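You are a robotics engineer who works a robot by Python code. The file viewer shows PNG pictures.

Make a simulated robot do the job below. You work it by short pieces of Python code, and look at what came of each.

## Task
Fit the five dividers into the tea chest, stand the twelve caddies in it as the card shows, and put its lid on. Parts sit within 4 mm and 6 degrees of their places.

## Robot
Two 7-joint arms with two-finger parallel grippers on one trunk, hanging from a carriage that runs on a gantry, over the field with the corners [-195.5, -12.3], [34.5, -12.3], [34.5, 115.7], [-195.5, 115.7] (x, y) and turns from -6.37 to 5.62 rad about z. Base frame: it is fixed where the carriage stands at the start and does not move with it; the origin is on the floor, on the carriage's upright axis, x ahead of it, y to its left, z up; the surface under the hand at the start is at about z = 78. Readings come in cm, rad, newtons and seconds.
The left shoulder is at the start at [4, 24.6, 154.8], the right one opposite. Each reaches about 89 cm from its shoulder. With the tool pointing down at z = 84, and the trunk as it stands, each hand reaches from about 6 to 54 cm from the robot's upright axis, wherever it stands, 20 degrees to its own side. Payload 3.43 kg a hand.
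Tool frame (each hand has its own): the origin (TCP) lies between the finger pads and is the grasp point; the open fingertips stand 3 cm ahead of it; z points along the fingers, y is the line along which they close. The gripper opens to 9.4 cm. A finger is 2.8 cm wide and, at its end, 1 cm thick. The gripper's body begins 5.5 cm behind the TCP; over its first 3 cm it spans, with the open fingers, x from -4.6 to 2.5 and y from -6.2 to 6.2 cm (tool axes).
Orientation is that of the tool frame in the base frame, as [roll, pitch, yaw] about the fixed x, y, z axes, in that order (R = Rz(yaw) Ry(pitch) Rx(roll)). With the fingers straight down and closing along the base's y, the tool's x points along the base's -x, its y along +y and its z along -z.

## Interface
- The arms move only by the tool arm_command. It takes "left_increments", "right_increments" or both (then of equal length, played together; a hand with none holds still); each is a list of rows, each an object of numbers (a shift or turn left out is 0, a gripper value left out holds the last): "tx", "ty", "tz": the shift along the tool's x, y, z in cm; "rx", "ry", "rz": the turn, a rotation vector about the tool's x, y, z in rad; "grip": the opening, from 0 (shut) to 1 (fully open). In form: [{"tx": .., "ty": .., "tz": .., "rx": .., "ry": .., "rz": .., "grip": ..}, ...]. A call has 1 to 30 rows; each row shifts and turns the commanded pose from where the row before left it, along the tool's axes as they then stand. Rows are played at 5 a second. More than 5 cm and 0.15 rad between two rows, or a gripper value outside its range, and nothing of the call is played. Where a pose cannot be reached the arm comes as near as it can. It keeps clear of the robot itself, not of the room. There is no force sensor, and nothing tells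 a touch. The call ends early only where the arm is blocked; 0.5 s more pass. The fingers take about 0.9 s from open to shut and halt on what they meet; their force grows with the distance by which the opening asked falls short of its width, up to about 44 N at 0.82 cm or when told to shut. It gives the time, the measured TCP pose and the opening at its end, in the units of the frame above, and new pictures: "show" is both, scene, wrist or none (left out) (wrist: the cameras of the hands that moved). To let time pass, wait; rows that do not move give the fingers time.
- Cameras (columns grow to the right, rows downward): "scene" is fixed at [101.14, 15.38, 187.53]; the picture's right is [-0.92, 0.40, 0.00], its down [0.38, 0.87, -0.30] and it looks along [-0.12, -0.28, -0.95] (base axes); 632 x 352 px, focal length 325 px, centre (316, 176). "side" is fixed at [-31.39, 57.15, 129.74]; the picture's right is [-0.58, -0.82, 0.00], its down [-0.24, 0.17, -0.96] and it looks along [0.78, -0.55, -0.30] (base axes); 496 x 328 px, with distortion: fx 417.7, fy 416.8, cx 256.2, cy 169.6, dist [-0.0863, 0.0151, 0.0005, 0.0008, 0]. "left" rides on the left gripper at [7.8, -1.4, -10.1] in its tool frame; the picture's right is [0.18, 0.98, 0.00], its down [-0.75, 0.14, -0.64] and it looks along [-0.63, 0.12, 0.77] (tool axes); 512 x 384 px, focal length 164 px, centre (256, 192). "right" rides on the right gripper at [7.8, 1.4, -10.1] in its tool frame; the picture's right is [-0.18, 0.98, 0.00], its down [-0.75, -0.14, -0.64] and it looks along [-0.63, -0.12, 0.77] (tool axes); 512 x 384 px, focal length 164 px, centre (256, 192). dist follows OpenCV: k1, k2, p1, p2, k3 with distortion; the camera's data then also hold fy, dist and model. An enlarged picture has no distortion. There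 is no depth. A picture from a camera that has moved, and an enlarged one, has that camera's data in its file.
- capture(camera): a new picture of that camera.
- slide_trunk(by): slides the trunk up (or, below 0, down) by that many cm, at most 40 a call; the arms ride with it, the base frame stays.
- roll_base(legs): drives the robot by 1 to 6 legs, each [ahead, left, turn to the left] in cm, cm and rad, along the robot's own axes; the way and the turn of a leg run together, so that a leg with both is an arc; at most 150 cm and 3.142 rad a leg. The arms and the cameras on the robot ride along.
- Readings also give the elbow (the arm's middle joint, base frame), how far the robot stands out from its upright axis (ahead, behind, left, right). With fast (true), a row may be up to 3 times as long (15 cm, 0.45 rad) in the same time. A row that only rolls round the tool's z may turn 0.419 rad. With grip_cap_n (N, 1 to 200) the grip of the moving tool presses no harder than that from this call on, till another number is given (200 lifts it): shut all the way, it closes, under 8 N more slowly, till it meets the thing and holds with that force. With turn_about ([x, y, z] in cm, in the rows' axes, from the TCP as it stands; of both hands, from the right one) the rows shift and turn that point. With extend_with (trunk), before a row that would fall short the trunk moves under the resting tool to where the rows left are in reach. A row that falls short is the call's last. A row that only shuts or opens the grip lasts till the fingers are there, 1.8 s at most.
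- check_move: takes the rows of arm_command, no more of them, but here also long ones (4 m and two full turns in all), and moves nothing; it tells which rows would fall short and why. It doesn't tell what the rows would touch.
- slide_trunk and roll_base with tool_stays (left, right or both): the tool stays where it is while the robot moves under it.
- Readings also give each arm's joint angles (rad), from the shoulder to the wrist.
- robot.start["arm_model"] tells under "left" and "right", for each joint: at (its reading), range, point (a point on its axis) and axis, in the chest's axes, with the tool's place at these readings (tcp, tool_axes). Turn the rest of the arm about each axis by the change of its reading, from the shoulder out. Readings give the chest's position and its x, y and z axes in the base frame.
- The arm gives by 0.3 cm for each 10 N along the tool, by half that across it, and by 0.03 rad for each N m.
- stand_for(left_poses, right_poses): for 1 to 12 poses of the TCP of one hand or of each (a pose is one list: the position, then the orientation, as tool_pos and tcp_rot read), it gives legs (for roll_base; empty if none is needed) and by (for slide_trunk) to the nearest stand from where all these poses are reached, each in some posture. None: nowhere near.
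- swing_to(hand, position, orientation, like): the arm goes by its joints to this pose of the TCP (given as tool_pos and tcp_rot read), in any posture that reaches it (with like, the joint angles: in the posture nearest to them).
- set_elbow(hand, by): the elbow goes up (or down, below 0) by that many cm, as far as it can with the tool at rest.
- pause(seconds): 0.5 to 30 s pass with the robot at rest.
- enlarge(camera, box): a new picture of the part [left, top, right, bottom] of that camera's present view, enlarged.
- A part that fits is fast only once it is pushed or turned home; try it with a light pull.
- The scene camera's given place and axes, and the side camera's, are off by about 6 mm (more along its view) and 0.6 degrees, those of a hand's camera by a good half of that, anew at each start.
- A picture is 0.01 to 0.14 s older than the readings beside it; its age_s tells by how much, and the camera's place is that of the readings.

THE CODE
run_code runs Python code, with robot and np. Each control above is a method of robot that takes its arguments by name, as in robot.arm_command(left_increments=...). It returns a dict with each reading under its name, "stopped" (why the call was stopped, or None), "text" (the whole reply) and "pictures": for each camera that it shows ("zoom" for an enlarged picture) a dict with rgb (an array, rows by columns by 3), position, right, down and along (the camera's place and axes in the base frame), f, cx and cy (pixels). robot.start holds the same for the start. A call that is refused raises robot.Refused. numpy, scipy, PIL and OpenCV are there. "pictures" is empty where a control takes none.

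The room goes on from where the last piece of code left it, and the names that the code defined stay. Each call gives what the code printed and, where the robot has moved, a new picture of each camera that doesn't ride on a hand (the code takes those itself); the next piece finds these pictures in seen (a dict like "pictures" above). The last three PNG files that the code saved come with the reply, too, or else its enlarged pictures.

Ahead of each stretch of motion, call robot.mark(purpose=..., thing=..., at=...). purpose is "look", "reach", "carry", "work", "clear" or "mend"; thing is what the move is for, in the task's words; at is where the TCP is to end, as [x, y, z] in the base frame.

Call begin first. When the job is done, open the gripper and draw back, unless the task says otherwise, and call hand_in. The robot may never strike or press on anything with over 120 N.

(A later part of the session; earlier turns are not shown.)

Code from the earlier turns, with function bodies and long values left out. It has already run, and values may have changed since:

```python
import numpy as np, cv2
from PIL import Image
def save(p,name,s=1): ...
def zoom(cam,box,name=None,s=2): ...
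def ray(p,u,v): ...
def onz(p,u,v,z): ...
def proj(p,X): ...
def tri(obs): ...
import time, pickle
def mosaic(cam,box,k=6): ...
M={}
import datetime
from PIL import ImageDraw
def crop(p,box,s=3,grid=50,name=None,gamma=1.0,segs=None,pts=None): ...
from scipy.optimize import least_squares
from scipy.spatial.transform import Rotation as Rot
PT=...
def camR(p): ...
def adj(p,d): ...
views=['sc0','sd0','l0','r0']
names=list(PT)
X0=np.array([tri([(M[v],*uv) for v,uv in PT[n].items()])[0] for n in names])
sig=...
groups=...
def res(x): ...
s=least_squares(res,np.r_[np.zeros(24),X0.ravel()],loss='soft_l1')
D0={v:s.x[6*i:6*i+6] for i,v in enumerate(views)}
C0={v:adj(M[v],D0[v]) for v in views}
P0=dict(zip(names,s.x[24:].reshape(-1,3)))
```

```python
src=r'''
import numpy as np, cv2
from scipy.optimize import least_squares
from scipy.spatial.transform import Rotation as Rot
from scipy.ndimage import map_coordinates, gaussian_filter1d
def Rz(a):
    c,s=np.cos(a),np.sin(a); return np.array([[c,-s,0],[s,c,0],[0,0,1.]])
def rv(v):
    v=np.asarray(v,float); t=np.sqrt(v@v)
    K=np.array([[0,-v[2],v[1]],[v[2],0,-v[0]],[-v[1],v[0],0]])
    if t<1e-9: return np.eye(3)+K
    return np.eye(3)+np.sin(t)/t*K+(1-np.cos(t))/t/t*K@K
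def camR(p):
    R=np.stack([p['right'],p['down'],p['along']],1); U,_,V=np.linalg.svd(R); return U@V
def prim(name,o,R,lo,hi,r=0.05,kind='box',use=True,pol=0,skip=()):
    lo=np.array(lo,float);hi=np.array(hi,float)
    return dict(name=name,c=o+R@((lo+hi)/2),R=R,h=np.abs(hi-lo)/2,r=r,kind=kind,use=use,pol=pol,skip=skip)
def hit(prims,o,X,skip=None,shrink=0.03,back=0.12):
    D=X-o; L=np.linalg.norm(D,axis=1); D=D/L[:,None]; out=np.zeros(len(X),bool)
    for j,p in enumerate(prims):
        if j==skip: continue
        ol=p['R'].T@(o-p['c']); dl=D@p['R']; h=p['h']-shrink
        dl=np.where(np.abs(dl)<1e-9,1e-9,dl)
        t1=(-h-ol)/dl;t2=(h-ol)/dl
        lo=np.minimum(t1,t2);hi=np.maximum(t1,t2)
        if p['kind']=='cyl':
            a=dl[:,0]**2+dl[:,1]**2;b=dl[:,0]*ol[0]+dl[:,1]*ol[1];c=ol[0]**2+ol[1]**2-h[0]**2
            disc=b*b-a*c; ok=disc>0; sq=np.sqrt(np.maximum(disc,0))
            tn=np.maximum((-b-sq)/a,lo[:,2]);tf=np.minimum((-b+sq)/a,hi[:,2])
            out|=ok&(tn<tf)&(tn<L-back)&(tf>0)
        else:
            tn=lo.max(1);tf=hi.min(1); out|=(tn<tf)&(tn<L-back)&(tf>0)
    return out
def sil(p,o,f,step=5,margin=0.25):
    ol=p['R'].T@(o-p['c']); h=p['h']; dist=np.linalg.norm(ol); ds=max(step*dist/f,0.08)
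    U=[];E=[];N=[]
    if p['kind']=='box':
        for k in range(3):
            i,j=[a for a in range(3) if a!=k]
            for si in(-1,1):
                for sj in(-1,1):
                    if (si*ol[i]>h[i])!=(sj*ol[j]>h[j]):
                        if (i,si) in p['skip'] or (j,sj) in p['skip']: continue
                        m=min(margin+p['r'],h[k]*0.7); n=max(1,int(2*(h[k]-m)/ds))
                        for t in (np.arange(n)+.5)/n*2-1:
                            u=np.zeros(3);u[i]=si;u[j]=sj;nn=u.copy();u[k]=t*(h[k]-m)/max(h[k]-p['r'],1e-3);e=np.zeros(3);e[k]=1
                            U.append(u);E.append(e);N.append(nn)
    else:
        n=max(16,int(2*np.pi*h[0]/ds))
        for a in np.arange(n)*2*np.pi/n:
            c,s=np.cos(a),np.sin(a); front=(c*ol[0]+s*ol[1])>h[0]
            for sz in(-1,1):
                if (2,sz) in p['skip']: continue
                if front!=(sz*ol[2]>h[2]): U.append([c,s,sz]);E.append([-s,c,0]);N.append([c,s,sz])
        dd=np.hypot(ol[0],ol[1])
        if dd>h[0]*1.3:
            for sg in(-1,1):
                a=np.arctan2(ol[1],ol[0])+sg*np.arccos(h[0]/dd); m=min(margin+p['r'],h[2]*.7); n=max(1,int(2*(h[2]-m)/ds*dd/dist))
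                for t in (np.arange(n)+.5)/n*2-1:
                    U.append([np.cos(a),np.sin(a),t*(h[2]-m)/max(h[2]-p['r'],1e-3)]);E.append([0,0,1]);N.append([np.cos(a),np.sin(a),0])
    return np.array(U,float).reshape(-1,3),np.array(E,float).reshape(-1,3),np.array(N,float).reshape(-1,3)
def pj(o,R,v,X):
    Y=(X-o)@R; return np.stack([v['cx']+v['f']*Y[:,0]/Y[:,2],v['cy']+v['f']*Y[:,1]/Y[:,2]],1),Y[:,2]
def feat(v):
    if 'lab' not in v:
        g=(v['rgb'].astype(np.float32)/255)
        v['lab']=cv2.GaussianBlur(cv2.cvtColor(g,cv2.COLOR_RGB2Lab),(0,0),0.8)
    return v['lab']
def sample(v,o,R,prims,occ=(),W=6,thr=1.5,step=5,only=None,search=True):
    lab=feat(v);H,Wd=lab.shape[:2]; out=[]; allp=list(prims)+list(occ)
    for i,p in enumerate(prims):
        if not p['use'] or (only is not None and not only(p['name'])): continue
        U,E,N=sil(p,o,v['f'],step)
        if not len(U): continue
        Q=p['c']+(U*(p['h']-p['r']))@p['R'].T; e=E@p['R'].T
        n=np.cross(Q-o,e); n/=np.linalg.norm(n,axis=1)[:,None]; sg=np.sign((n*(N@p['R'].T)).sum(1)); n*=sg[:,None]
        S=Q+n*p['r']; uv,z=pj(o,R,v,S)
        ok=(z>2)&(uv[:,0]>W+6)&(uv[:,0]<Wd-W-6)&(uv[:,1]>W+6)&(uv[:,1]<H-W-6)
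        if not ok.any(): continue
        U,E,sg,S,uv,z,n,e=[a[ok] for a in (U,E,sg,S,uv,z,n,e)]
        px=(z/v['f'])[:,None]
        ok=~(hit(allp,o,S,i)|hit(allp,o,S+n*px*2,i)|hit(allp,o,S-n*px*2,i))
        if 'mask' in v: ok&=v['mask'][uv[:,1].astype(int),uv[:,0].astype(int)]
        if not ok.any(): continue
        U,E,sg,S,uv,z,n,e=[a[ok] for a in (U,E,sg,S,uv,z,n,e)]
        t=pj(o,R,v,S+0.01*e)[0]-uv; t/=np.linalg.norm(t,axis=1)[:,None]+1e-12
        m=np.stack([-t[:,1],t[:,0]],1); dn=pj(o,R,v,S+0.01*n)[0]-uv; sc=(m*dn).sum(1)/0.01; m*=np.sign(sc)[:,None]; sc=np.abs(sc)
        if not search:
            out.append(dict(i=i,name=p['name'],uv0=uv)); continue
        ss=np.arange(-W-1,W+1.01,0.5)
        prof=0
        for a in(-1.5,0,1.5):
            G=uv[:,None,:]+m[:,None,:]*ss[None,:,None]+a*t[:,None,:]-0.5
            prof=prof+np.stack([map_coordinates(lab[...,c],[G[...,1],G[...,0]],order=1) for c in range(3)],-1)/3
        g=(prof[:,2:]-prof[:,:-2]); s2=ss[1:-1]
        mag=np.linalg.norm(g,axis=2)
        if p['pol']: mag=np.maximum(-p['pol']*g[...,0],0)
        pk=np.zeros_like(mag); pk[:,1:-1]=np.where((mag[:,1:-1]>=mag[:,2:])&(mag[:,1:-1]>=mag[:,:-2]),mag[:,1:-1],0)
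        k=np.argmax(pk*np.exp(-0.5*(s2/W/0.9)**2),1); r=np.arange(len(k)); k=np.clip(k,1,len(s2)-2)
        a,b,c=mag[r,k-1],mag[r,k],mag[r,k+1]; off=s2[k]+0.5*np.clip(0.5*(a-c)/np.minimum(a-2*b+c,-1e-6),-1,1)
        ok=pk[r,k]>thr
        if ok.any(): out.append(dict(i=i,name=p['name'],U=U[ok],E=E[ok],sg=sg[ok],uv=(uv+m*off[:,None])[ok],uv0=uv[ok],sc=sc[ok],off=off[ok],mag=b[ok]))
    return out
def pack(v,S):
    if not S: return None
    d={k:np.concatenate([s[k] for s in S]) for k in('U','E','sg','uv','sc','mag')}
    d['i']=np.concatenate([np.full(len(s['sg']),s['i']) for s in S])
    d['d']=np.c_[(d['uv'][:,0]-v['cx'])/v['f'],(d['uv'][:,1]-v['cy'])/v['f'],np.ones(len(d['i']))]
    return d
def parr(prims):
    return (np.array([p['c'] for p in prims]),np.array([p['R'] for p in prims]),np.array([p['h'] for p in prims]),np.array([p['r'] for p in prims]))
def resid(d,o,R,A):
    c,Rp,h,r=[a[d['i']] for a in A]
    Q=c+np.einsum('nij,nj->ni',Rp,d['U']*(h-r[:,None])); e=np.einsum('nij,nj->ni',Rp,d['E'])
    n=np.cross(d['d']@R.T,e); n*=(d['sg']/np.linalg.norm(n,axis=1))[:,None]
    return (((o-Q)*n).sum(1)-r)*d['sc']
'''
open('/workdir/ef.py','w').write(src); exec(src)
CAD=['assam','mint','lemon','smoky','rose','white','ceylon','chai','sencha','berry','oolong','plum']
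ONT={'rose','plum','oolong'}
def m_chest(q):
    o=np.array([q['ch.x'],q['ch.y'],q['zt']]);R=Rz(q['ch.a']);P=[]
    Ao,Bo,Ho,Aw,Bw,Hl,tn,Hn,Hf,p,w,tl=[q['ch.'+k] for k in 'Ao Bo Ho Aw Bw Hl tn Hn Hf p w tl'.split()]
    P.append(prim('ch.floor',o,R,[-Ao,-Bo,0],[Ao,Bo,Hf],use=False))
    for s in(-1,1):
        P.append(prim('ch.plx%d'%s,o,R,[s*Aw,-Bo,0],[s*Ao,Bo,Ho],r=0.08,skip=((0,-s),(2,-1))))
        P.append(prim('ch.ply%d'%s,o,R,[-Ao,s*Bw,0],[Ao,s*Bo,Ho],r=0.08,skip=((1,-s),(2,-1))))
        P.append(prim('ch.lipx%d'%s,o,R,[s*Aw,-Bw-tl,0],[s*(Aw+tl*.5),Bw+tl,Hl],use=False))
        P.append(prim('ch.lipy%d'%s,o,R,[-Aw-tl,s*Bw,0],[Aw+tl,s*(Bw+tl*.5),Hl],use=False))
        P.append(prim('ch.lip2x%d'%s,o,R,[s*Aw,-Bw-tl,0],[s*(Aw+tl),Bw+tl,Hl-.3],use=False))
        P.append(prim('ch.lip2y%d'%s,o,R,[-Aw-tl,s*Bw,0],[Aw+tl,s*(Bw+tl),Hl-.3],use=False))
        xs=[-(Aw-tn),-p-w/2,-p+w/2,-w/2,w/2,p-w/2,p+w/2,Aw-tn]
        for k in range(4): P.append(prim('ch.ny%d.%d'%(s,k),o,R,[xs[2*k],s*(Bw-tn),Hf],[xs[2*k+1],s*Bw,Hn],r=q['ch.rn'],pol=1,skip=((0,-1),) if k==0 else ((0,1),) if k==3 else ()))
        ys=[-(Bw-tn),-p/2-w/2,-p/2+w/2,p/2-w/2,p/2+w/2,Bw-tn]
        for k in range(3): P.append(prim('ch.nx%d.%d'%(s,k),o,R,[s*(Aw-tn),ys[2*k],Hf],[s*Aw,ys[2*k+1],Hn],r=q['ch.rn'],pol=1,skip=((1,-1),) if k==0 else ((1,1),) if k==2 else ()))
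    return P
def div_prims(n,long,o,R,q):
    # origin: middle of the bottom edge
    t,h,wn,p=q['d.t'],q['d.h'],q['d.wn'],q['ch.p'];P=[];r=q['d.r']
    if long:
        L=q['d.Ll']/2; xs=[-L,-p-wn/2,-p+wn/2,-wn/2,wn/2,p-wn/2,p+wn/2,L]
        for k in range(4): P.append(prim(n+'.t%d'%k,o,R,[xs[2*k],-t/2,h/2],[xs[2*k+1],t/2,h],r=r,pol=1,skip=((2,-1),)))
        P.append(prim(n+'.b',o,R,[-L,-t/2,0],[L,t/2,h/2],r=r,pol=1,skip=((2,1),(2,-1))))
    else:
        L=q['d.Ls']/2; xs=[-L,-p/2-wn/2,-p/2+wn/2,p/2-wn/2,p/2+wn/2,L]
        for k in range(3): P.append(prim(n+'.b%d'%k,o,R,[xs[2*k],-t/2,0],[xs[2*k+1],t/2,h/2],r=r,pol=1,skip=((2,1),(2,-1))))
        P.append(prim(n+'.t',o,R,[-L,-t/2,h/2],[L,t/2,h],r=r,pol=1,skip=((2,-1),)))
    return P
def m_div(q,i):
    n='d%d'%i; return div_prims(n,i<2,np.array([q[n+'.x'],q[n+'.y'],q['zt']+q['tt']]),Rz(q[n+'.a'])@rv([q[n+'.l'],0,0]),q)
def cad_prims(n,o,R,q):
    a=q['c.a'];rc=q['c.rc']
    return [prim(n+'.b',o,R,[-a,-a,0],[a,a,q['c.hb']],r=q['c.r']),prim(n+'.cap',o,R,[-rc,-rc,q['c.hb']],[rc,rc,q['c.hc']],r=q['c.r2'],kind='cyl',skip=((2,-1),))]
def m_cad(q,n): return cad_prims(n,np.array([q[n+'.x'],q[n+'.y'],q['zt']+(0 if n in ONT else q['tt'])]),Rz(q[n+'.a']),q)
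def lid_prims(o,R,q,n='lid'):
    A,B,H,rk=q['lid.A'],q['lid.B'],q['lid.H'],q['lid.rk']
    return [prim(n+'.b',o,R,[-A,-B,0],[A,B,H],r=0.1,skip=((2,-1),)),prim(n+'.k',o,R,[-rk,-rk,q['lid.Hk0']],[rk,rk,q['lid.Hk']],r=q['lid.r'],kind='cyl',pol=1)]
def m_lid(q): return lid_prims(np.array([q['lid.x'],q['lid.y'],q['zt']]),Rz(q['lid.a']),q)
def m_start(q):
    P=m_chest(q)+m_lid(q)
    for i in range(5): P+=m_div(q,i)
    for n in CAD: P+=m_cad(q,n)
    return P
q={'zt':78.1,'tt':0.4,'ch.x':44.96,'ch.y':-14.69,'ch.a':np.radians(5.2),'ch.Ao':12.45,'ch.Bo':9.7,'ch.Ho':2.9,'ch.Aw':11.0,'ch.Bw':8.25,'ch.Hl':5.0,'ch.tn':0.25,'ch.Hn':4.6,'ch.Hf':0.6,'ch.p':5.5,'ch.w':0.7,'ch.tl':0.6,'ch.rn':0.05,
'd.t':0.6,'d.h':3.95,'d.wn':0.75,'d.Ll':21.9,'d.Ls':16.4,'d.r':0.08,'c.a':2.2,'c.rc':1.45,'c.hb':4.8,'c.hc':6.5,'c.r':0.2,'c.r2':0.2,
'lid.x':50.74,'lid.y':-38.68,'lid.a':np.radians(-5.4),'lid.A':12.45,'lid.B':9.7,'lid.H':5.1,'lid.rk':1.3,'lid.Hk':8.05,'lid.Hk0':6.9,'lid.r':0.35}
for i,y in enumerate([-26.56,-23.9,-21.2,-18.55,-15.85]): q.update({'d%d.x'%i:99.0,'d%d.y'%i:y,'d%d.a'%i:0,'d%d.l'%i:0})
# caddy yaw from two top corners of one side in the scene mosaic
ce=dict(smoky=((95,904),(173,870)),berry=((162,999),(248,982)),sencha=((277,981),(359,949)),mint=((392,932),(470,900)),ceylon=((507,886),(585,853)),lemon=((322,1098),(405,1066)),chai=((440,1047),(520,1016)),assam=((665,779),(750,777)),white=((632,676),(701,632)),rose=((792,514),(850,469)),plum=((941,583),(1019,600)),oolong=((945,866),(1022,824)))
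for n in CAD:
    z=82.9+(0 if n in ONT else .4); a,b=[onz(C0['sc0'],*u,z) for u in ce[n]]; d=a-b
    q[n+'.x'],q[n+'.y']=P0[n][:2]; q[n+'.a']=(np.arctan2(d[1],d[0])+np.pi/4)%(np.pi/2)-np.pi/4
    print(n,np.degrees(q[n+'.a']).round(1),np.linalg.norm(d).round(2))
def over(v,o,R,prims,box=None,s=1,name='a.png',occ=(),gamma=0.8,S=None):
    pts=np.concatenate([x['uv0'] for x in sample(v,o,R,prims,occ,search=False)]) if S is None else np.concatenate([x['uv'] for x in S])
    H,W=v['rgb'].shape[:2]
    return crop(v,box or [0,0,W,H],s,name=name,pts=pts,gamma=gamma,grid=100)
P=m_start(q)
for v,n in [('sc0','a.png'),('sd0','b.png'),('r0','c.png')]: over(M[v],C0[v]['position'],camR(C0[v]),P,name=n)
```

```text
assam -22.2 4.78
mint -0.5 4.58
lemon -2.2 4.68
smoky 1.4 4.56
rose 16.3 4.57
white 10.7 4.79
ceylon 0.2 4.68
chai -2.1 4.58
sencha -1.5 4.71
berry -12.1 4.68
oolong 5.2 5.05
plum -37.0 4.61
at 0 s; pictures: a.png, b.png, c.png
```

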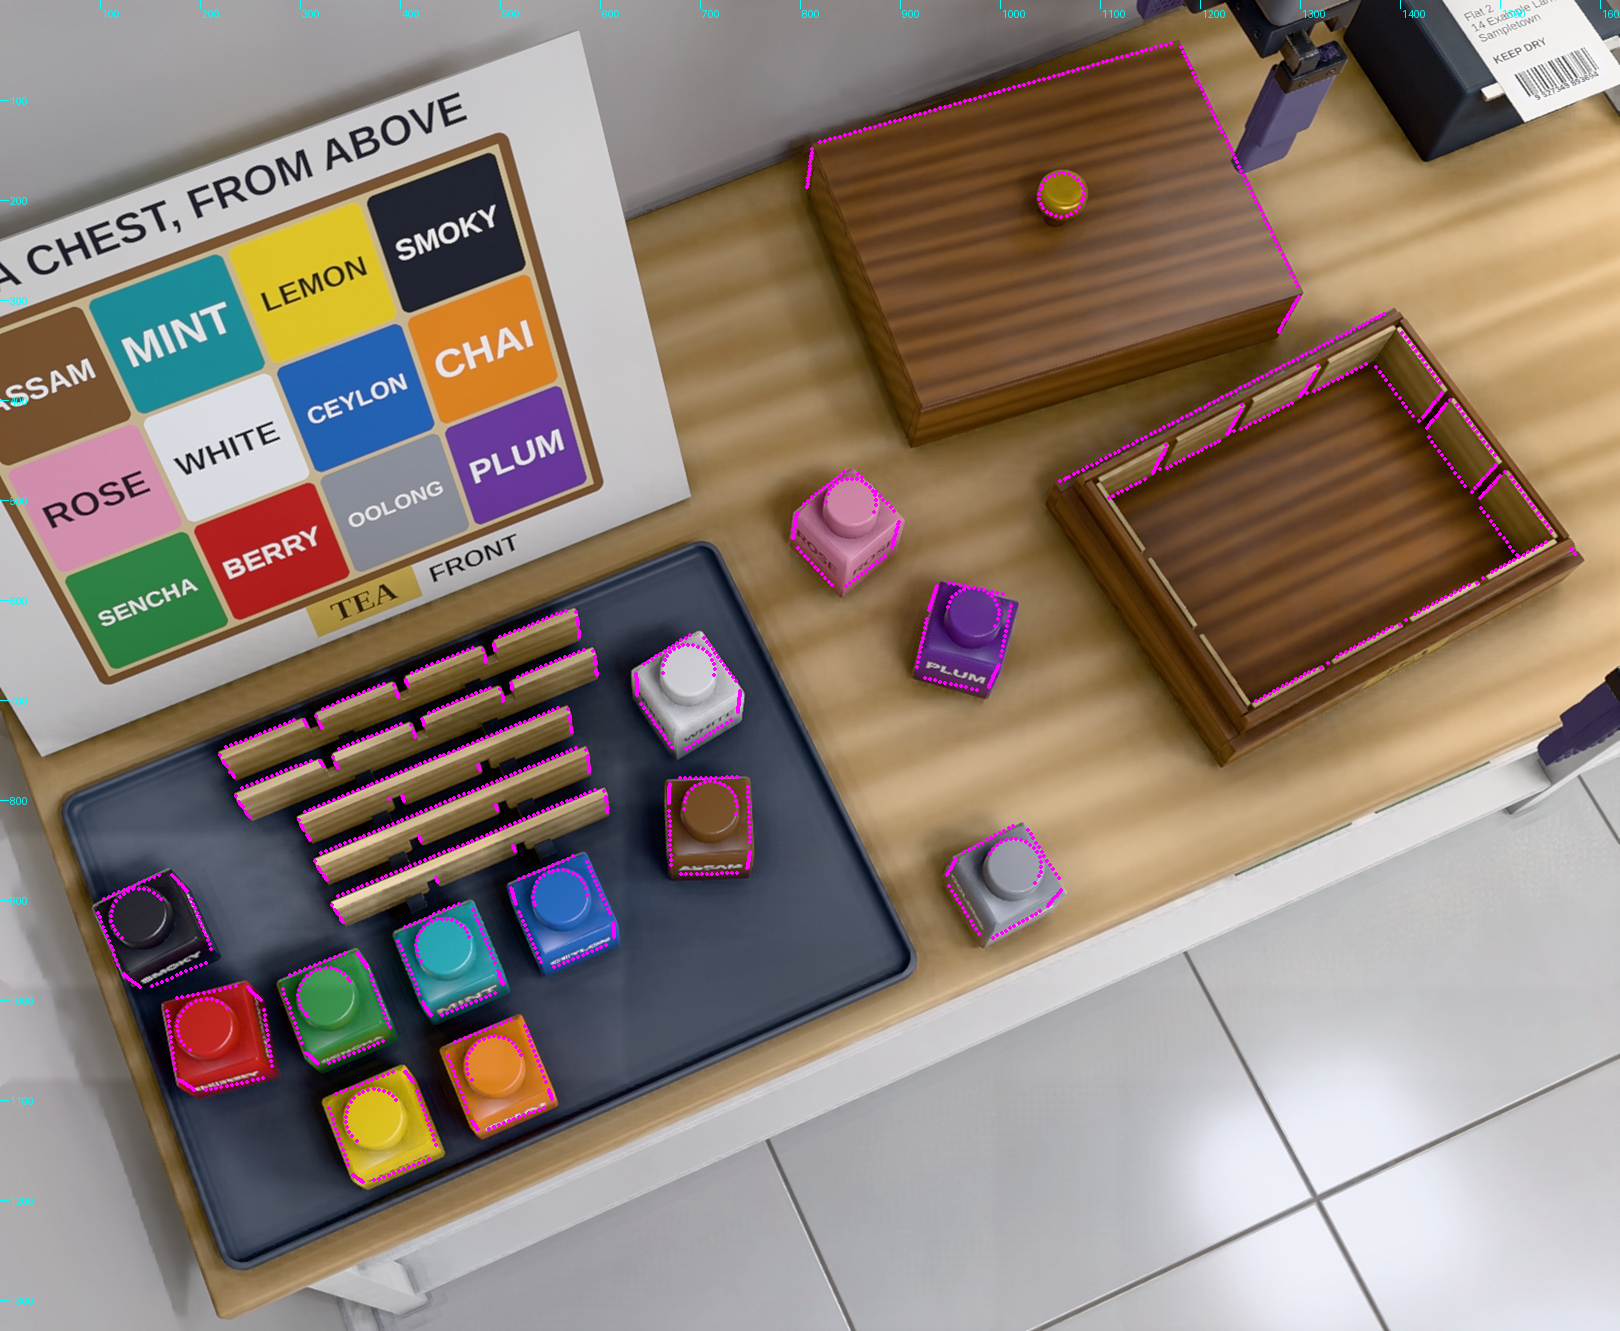

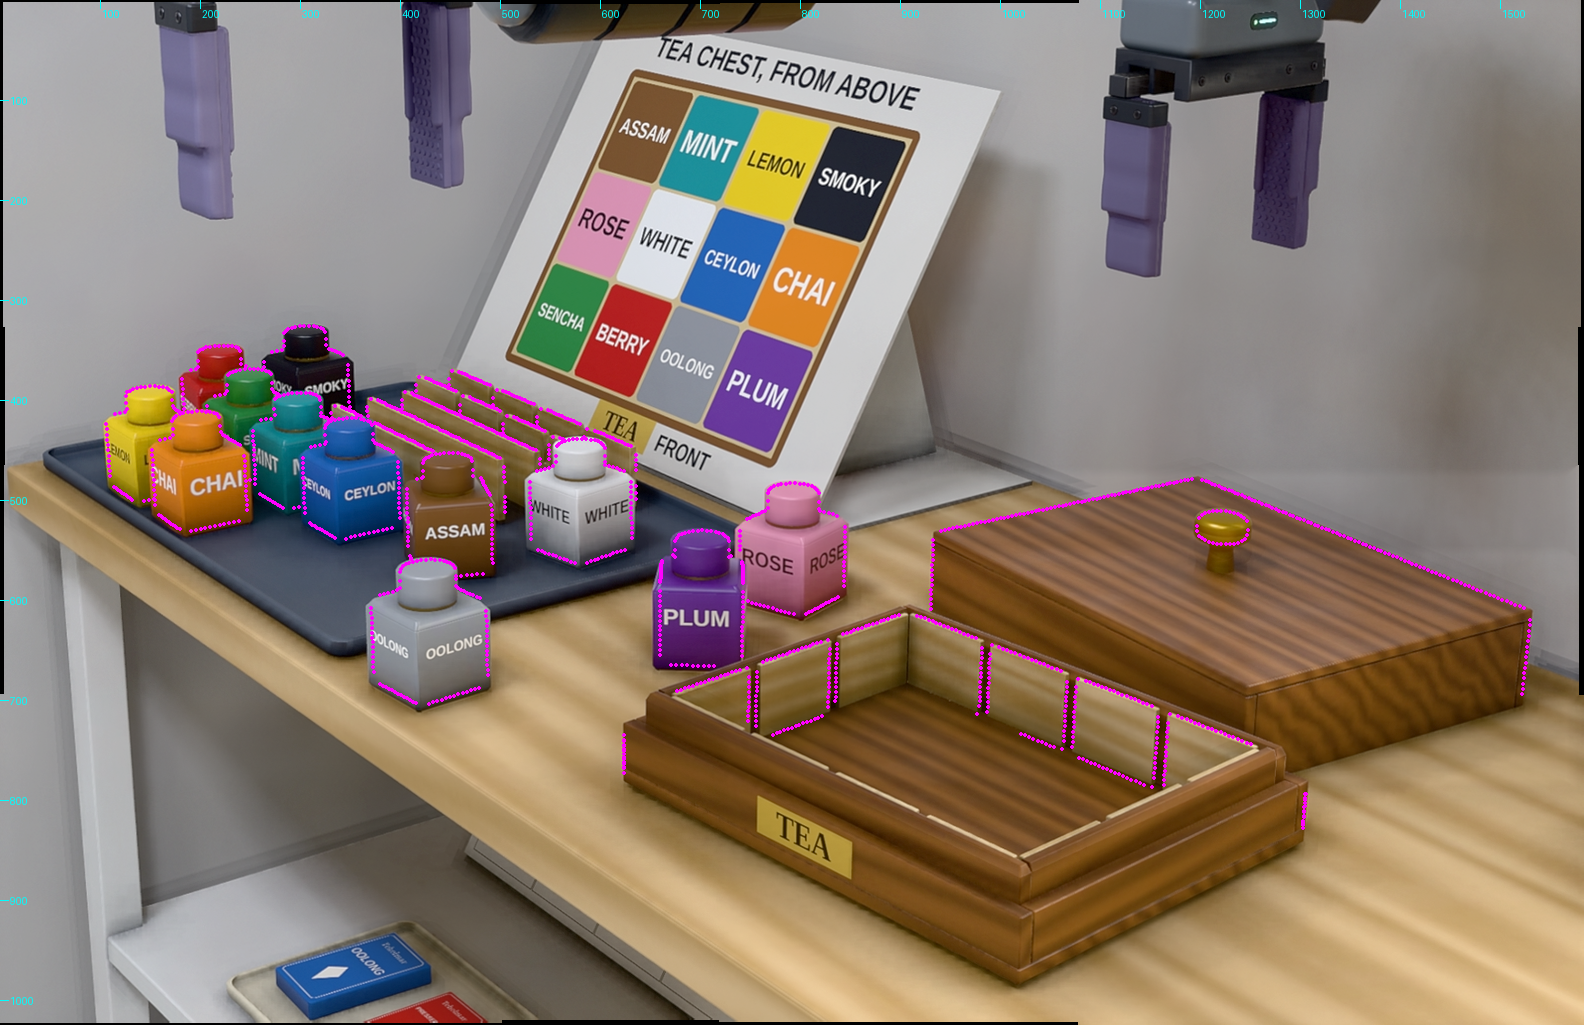

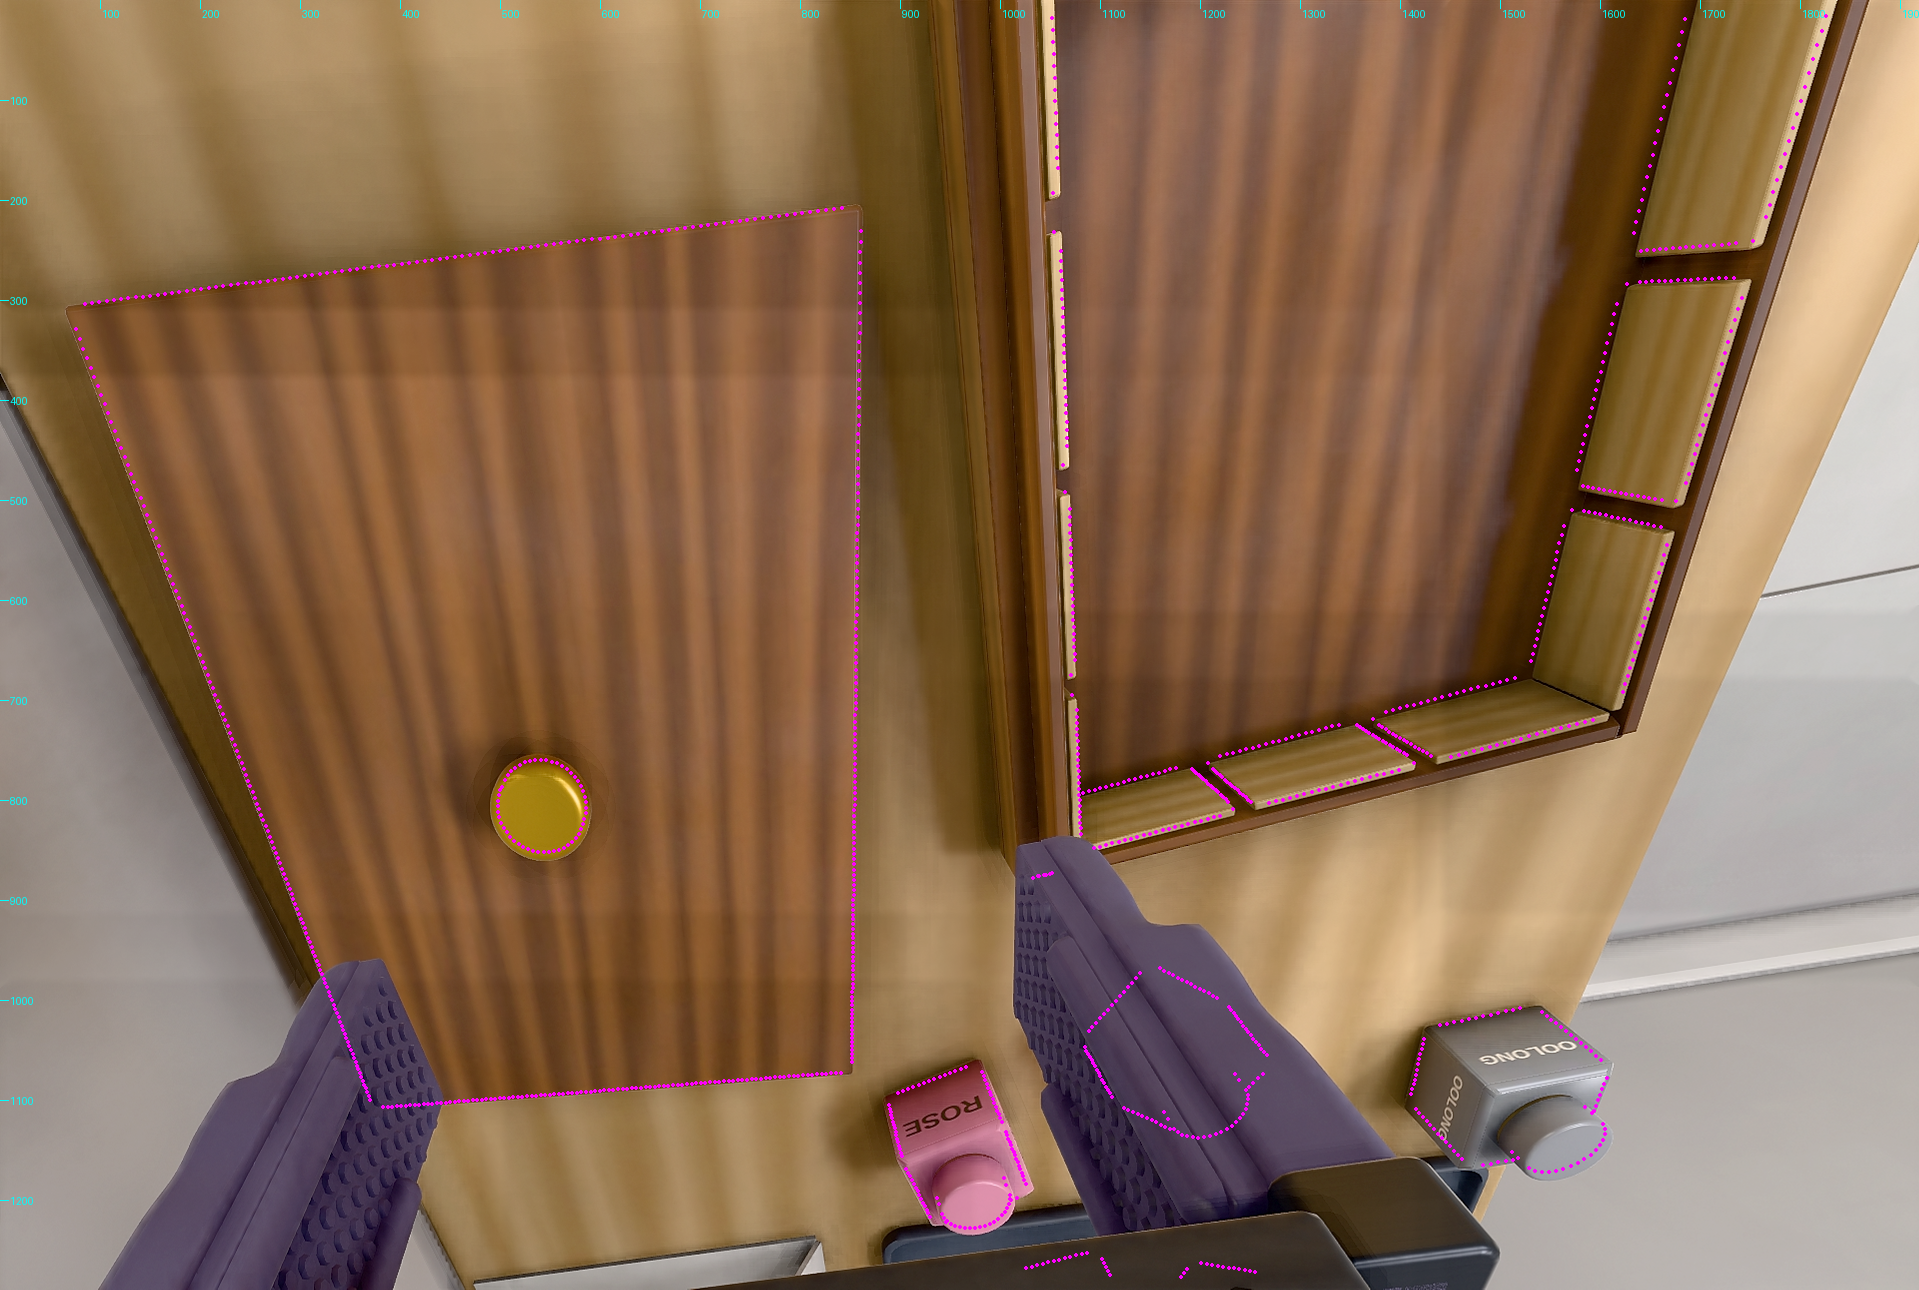

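```python
src=src.replace("ok=~(hit(allp,o,S,i)|hit(allp,o,S+n*px*2,i)|hit(allp,o,S-n*px*2,i))","ok=~(hit(allp,o,S,i,back=0.2)|hit(allp,o,S+n*px*2,i,back=1.0)|hit(allp,o,S-n*px*2,i,back=1.0))")
open('/workdir/ef.py','w').write(src); exec(src)
class Tr(dict):
    def __init__(s,d): super().__init__(d); s.used=set()
    def __getitem__(s,k): s.used.add(k); return dict.__getitem__(s,k)
def g6(q,n): return np.array([q['%s.%d'%(n,i)] for i in range(6)])
PRI={}
def add6(n,sig,val=None):
    for i in range(6):
        q['%s.%d'%(n,i)]=0.0 if val is None else float(val[i]); PRI['%s.%d'%(n,i)]=(0.0,sig[i])
def rpy(r): return Rot.from_euler('xyz',r).as_matrix()
def toolpose(q,v):
    d=g6(q,'v'+v['name']); return v['tcp']+d[:3], rv(d[3:])@v['Rt']
def campose(q,v):
    d=g6(q,v['cam']); R=v['R0']; o=v['position']+R@d[:3]; R=R@rv(d[3:])
    if v['cam'] in('left','right'):
        e=g6(q,'v'+v['name']); E=rv(e[3:]); o=v['tcp']+e[:3]+E@(o-v['tcp']); R=E@R
    return o,R
def hand_occ(t,Rt,op):
    P=[prim('rail',t,Rt,[-2.2,-6.4,-9],[2.7,6.4,-5.2],use=False),prim('body',t,Rt,[-4.6,-6.4,-13],[3.2,6.4,-7.5],use=False)]
    for s in(-1,1):
        P+=[prim('f',t,Rt,[-1.3,s*(op/2-.25),-5.5],[1.3,s*(op/2+1.25),3.2],use=False),prim('f',t,Rt,[-1.65,s*(op/2-.25),-5.5],[1.65,s*(op/2+1.9),1.0],use=False)]
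    return P
def m_card(q):
    o=np.array([q['k.x'],q['k.y'],q['k.z']]); R=Rz(q['k.a'])@rv([q['k.t'],0,0]); P=[]
    for i in range(4):
        for j in range(3):
            x=(i-1.5)*q['k.px'];y=(j-1)*q['k.py']
            P.append(prim('k%d%d'%(i,j),o,R,[x-q['k.hx'],y-q['k.hy'],-.001],[x+q['k.hx'],y+q['k.hy'],.001],r=0.0))
    return P
V={}
def addview(name,m,model,rd=None,W=6,w=1.0):
    m['name']=name; m['R0']=camR(m); m['model']=model; m['w']=w
    if m['cam'] in('left','right'):
        h=m['cam']; m['tcp']=np.array(rd[h+'_tool_pos'],float); m['Rt']=rpy(rd[h+'_tcp_rot']); m['op']=rd[h+'_opening']
        add6('v'+name,[.05,.05,.05,.0012,.0012,.0012])
    if rd is not None: m['rd']={k:x for k,x in rd.items() if k not in('pictures','text')}
    V[name]=m
def occ_of(v):
    P=[]
    if 'rd' in v:
        for h in('left','right'): P+=hand_occ(np.array(v['rd'][h+'_tool_pos']),rpy(v['rd'][h+'_tcp_rot']),v['rd'][h+'_opening'])
    return P+v.get('occ',[])
def resample(names,W=6,thr=2.0,only=None):
    for n in names:
        v=V[n]; o,R=campose(q,v); v['S']=sample(v,o,R,v['model'](q),occ_of(v),W=W,thr=thr,only=only or v.get('only'),step=v.get('step',5)); v['d']=pack(v,v['S'])
def solve(names,free,it=4,c=1.0,sg=2.0,verbose=True):
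    free=[k for k in q if free(k)] if callable(free) else list(free); ix={k:i for i,k in enumerate(free)}; n=len(free)
    for _ in range(it):
        H=np.zeros((n,n));g=np.zeros(n); cache={}; st={}
        for nm in names:
            v=V[nm]; d=v['d']
            if d is None: continue
            mod=v['model']
            if mod not in cache:
                t=Tr(q); A=parr(mod(t)); per={}
                for k in t.used:
                    if k in ix:
                        q2=dict(q);q2[k]+=1e-5; per[k]=parr(mod(q2))
                cache[mod]=(A,per)
            A,per=cache[mod]; t=Tr(q); o,R=campose(t,v); r=resid(d,o,R,A)
            ks=sorted((set(per)|t.used)&set(ix)); J=np.zeros((len(r),len(ks)))
            for j,k in enumerate(ks):
                if k in t.used: q2=dict(q);q2[k]+=1e-5; o2,R2=campose(q2,v)
                else: o2,R2=o,R
                J[:,j]=(resid(d,o2,R2,per.get(k,A))-r)/1e-5
            w=v['w']/(1+(r/c)**2)**2/sg**2; I=[ix[k] for k in ks]
            H[np.ix_(I,I)]+=J.T@(J*w[:,None]); g[I]+=J.T@(w*r); st[nm]=(len(r),round(float(np.median(np.abs(r))),2)); v['r']=r
        for k in free:
            if k in PRI: m_,s_=PRI[k]
            else: m_,s_=q[k],(0.1 if k.endswith(('.a','.l','.t','.p_')) else 0.5)
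            H[ix[k],ix[k]]+=1/s_**2; g[ix[k]]+=(q[k]-m_)/s_**2
        dx=-np.linalg.solve(H,g)
        for k in free: q[k]=float(q[k]+dx[ix[k]])
    if verbose: print(st)
    global SD; SD=dict(zip(free,np.sqrt(np.diag(np.linalg.inv(H)))))
def show(pref):
    print('  '.join('%s=%.3f(%.3f)'%(k,q[k],SD.get(k,0)) for k in q if k.startswith(pref)))
for c,v in zip(['scene','side','left','right'],views): add6(c,sig[v],D0[v])
q.update({'k.x':98.96,'k.y':-39.63,'k.z':91.12,'k.a':0.0,'k.t':-np.arctan2(6.33,3.68),'k.px':7.62,'k.py':7.33,'k.hx':3.62,'k.hy':3.48,'c.a':2.35,'c.rc':1.55,'lid.rk':1.48,'ch.Hn':4.7,'ch.Hf':0.7,'c.hc':6.55})
for i in range(5): PRI['d%d.l'%i]=(0,0.02)
def m_s0(q): return m_start(q)+m_card(q)
for v in views: addview(v,M[v],m_s0,robot.start)
mk=np.ones(M['sd0']['rgb'].shape[:2],bool); mk[:50]=False; M['sd0']['mask']=mk
fixed={'ch.Hl','ch.tl','ch.rn','d.r'}
t0=time.time()
for W,c in[(8,4),(6,2.5),(4,1.5),(3,1.2)]:
    resample(views,W); solve(views,lambda k:k not in fixed,it=3,c=c)
print(time.time()-t0)
for p in['zt','tt','ch.','d','c.','lid','k.','scene','side','left','right','v']: show(p)
for v,n in [('sc0','a.png'),('sd0','b.png'),('l0','c.png')]: over(V[v],*campose(q,V[v]),m_s0(q),name=n,occ=occ_of(V[v]))
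```

```text
{'sc0': (3301, 0.41), 'sd0': (2483, 0.35), 'l0': (887, 0.4), 'r0': (1074, 0.32)}
{'sc0': (3313, 0.21), 'sd0': (2515, 0.23), 'l0': (963, 0.15), 'r0': (1078, 0.15)}
{'sc0': (3283, 0.15), 'sd0': (2502, 0.19), 'l0': (986, 0.12), 'r0': (1109, 0.12)}
{'sc0': (3245, 0.14), 'sd0': (2455, 0.16), 'l0': (975, 0.11), 'r0': (1136, 0.11)}
36.149471282958984
zt=78.292(0.190)
tt=0.419(0.018)
ch.x=45.007(0.137)  ch.y=-14.656(0.110)  ch.a=0.088(0.002)  ch.Ao=12.443(0.035)  ch.Bo=9.708(0.029)  ch.Ho=3.253(0.028)  ch.Aw=10.946(0.031)  ch.Bw=8.221(0.024)  ch.Hl=5.000(0.000)  ch.tn=0.278(0.009)  ch.Hn=4.756(0.024)  ch.Hf=0.917(0.021)  ch.p=5.455(0.016)  ch.w=0.612(0.009)  ch.tl=0.600(0.000)  ch.rn=0.050(0.000)
d.t=0.548(0.037)  d.h=4.166(0.026)  d.wn=0.571(0.027)  d.Ll=21.855(0.072)  d.Ls=16.399(0.057)  d.r=0.080(0.000)  d0.x=98.783(0.113)  d0.y=-26.503(0.123)  d0.a=0.000(0.003)  d0.l=0.003(0.015)  d1.x=98.775(0.112)  d1.y=-23.833(0.126)  d1.a=0.001(0.003)  d1.l=0.001(0.018)  d2.x=98.775(0.112)  d2.y=-21.156(0.127)  d2.a=-0.000(0.004)  d2.l=0.001(0.018)  d3.x=98.773(0.111)  d3.y=-18.469(0.118)  d3.a=0.000(0.003)  d3.l=0.003(0.015)  d4.x=98.768(0.111)  d4.y=-15.810(0.125)  d4.a=0.001(0.004)  d4.l=-0.001(0.018)
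c.a=2.386(0.009)  c.rc=1.570(0.010)  c.hb=4.751(0.030)  c.hc=6.708(0.037)  c.r=0.246(0.033)  c.r2=0.173(0.067)
lid.x=50.722(0.136)  lid.y=-38.540(0.124)  lid.a=-0.094(0.002)  lid.A=12.431(0.035)  lid.B=9.714(0.028)  lid.H=5.209(0.028)  lid.rk=1.490(0.017)  lid.Hk=8.249(0.070)  lid.Hk0=6.792(0.096)  lid.r=0.457(0.127)
k.x=98.788(0.121)  k.y=-39.587(0.124)  k.z=91.346(0.182)  k.a=0.001(0.002)  k.t=-1.047(0.001)  k.px=7.538(0.021)  k.py=7.270(0.020)  k.hx=3.601(0.011)  k.hy=3.505(0.010)
scene.0=0.183(0.145)  scene.1=-0.569(0.150)  scene.2=0.441(0.302)  scene.3=0.004(0.001)  scene.4=0.003(0.001)  scene.5=0.001(0.002)
side.0=0.084(0.263)  side.1=0.087(0.181)  side.2=0.279(0.384)  side.3=0.003(0.001)  side.4=-0.003(0.002)  side.5=0.003(0.001)
left.0=-0.055(0.138)  left.1=-0.044(0.141)  left.2=0.173(0.192)  left.3=0.001(0.001)  left.4=0.003(0.002)  left.5=-0.002(0.002)
right.0=0.210(0.134)  right.1=-0.021(0.147)  right.2=-0.402(0.189)  right.3=-0.003(0.001)  right.4=-0.001(0.002)  right.5=0.001(0.002)
vl0.0=0.001(0.049)  vl0.1=-0.002(0.049)  vl0.2=-0.003(0.050)  vl0.3=0.000(0.001)  vl0.4=0.000(0.001)  vl0.5=0.000(0.001)  vr0.0=-0.003(0.049)  vr0.1=0.009(0.049)  vr0.2=0.004(0.050)  vr0.3=-0.000(0.001)  vr0.4=-0.000(0.001)  vr0.5=-0.000(0.001)
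at 0 s; pictures: a.png, b.png, c.png
```

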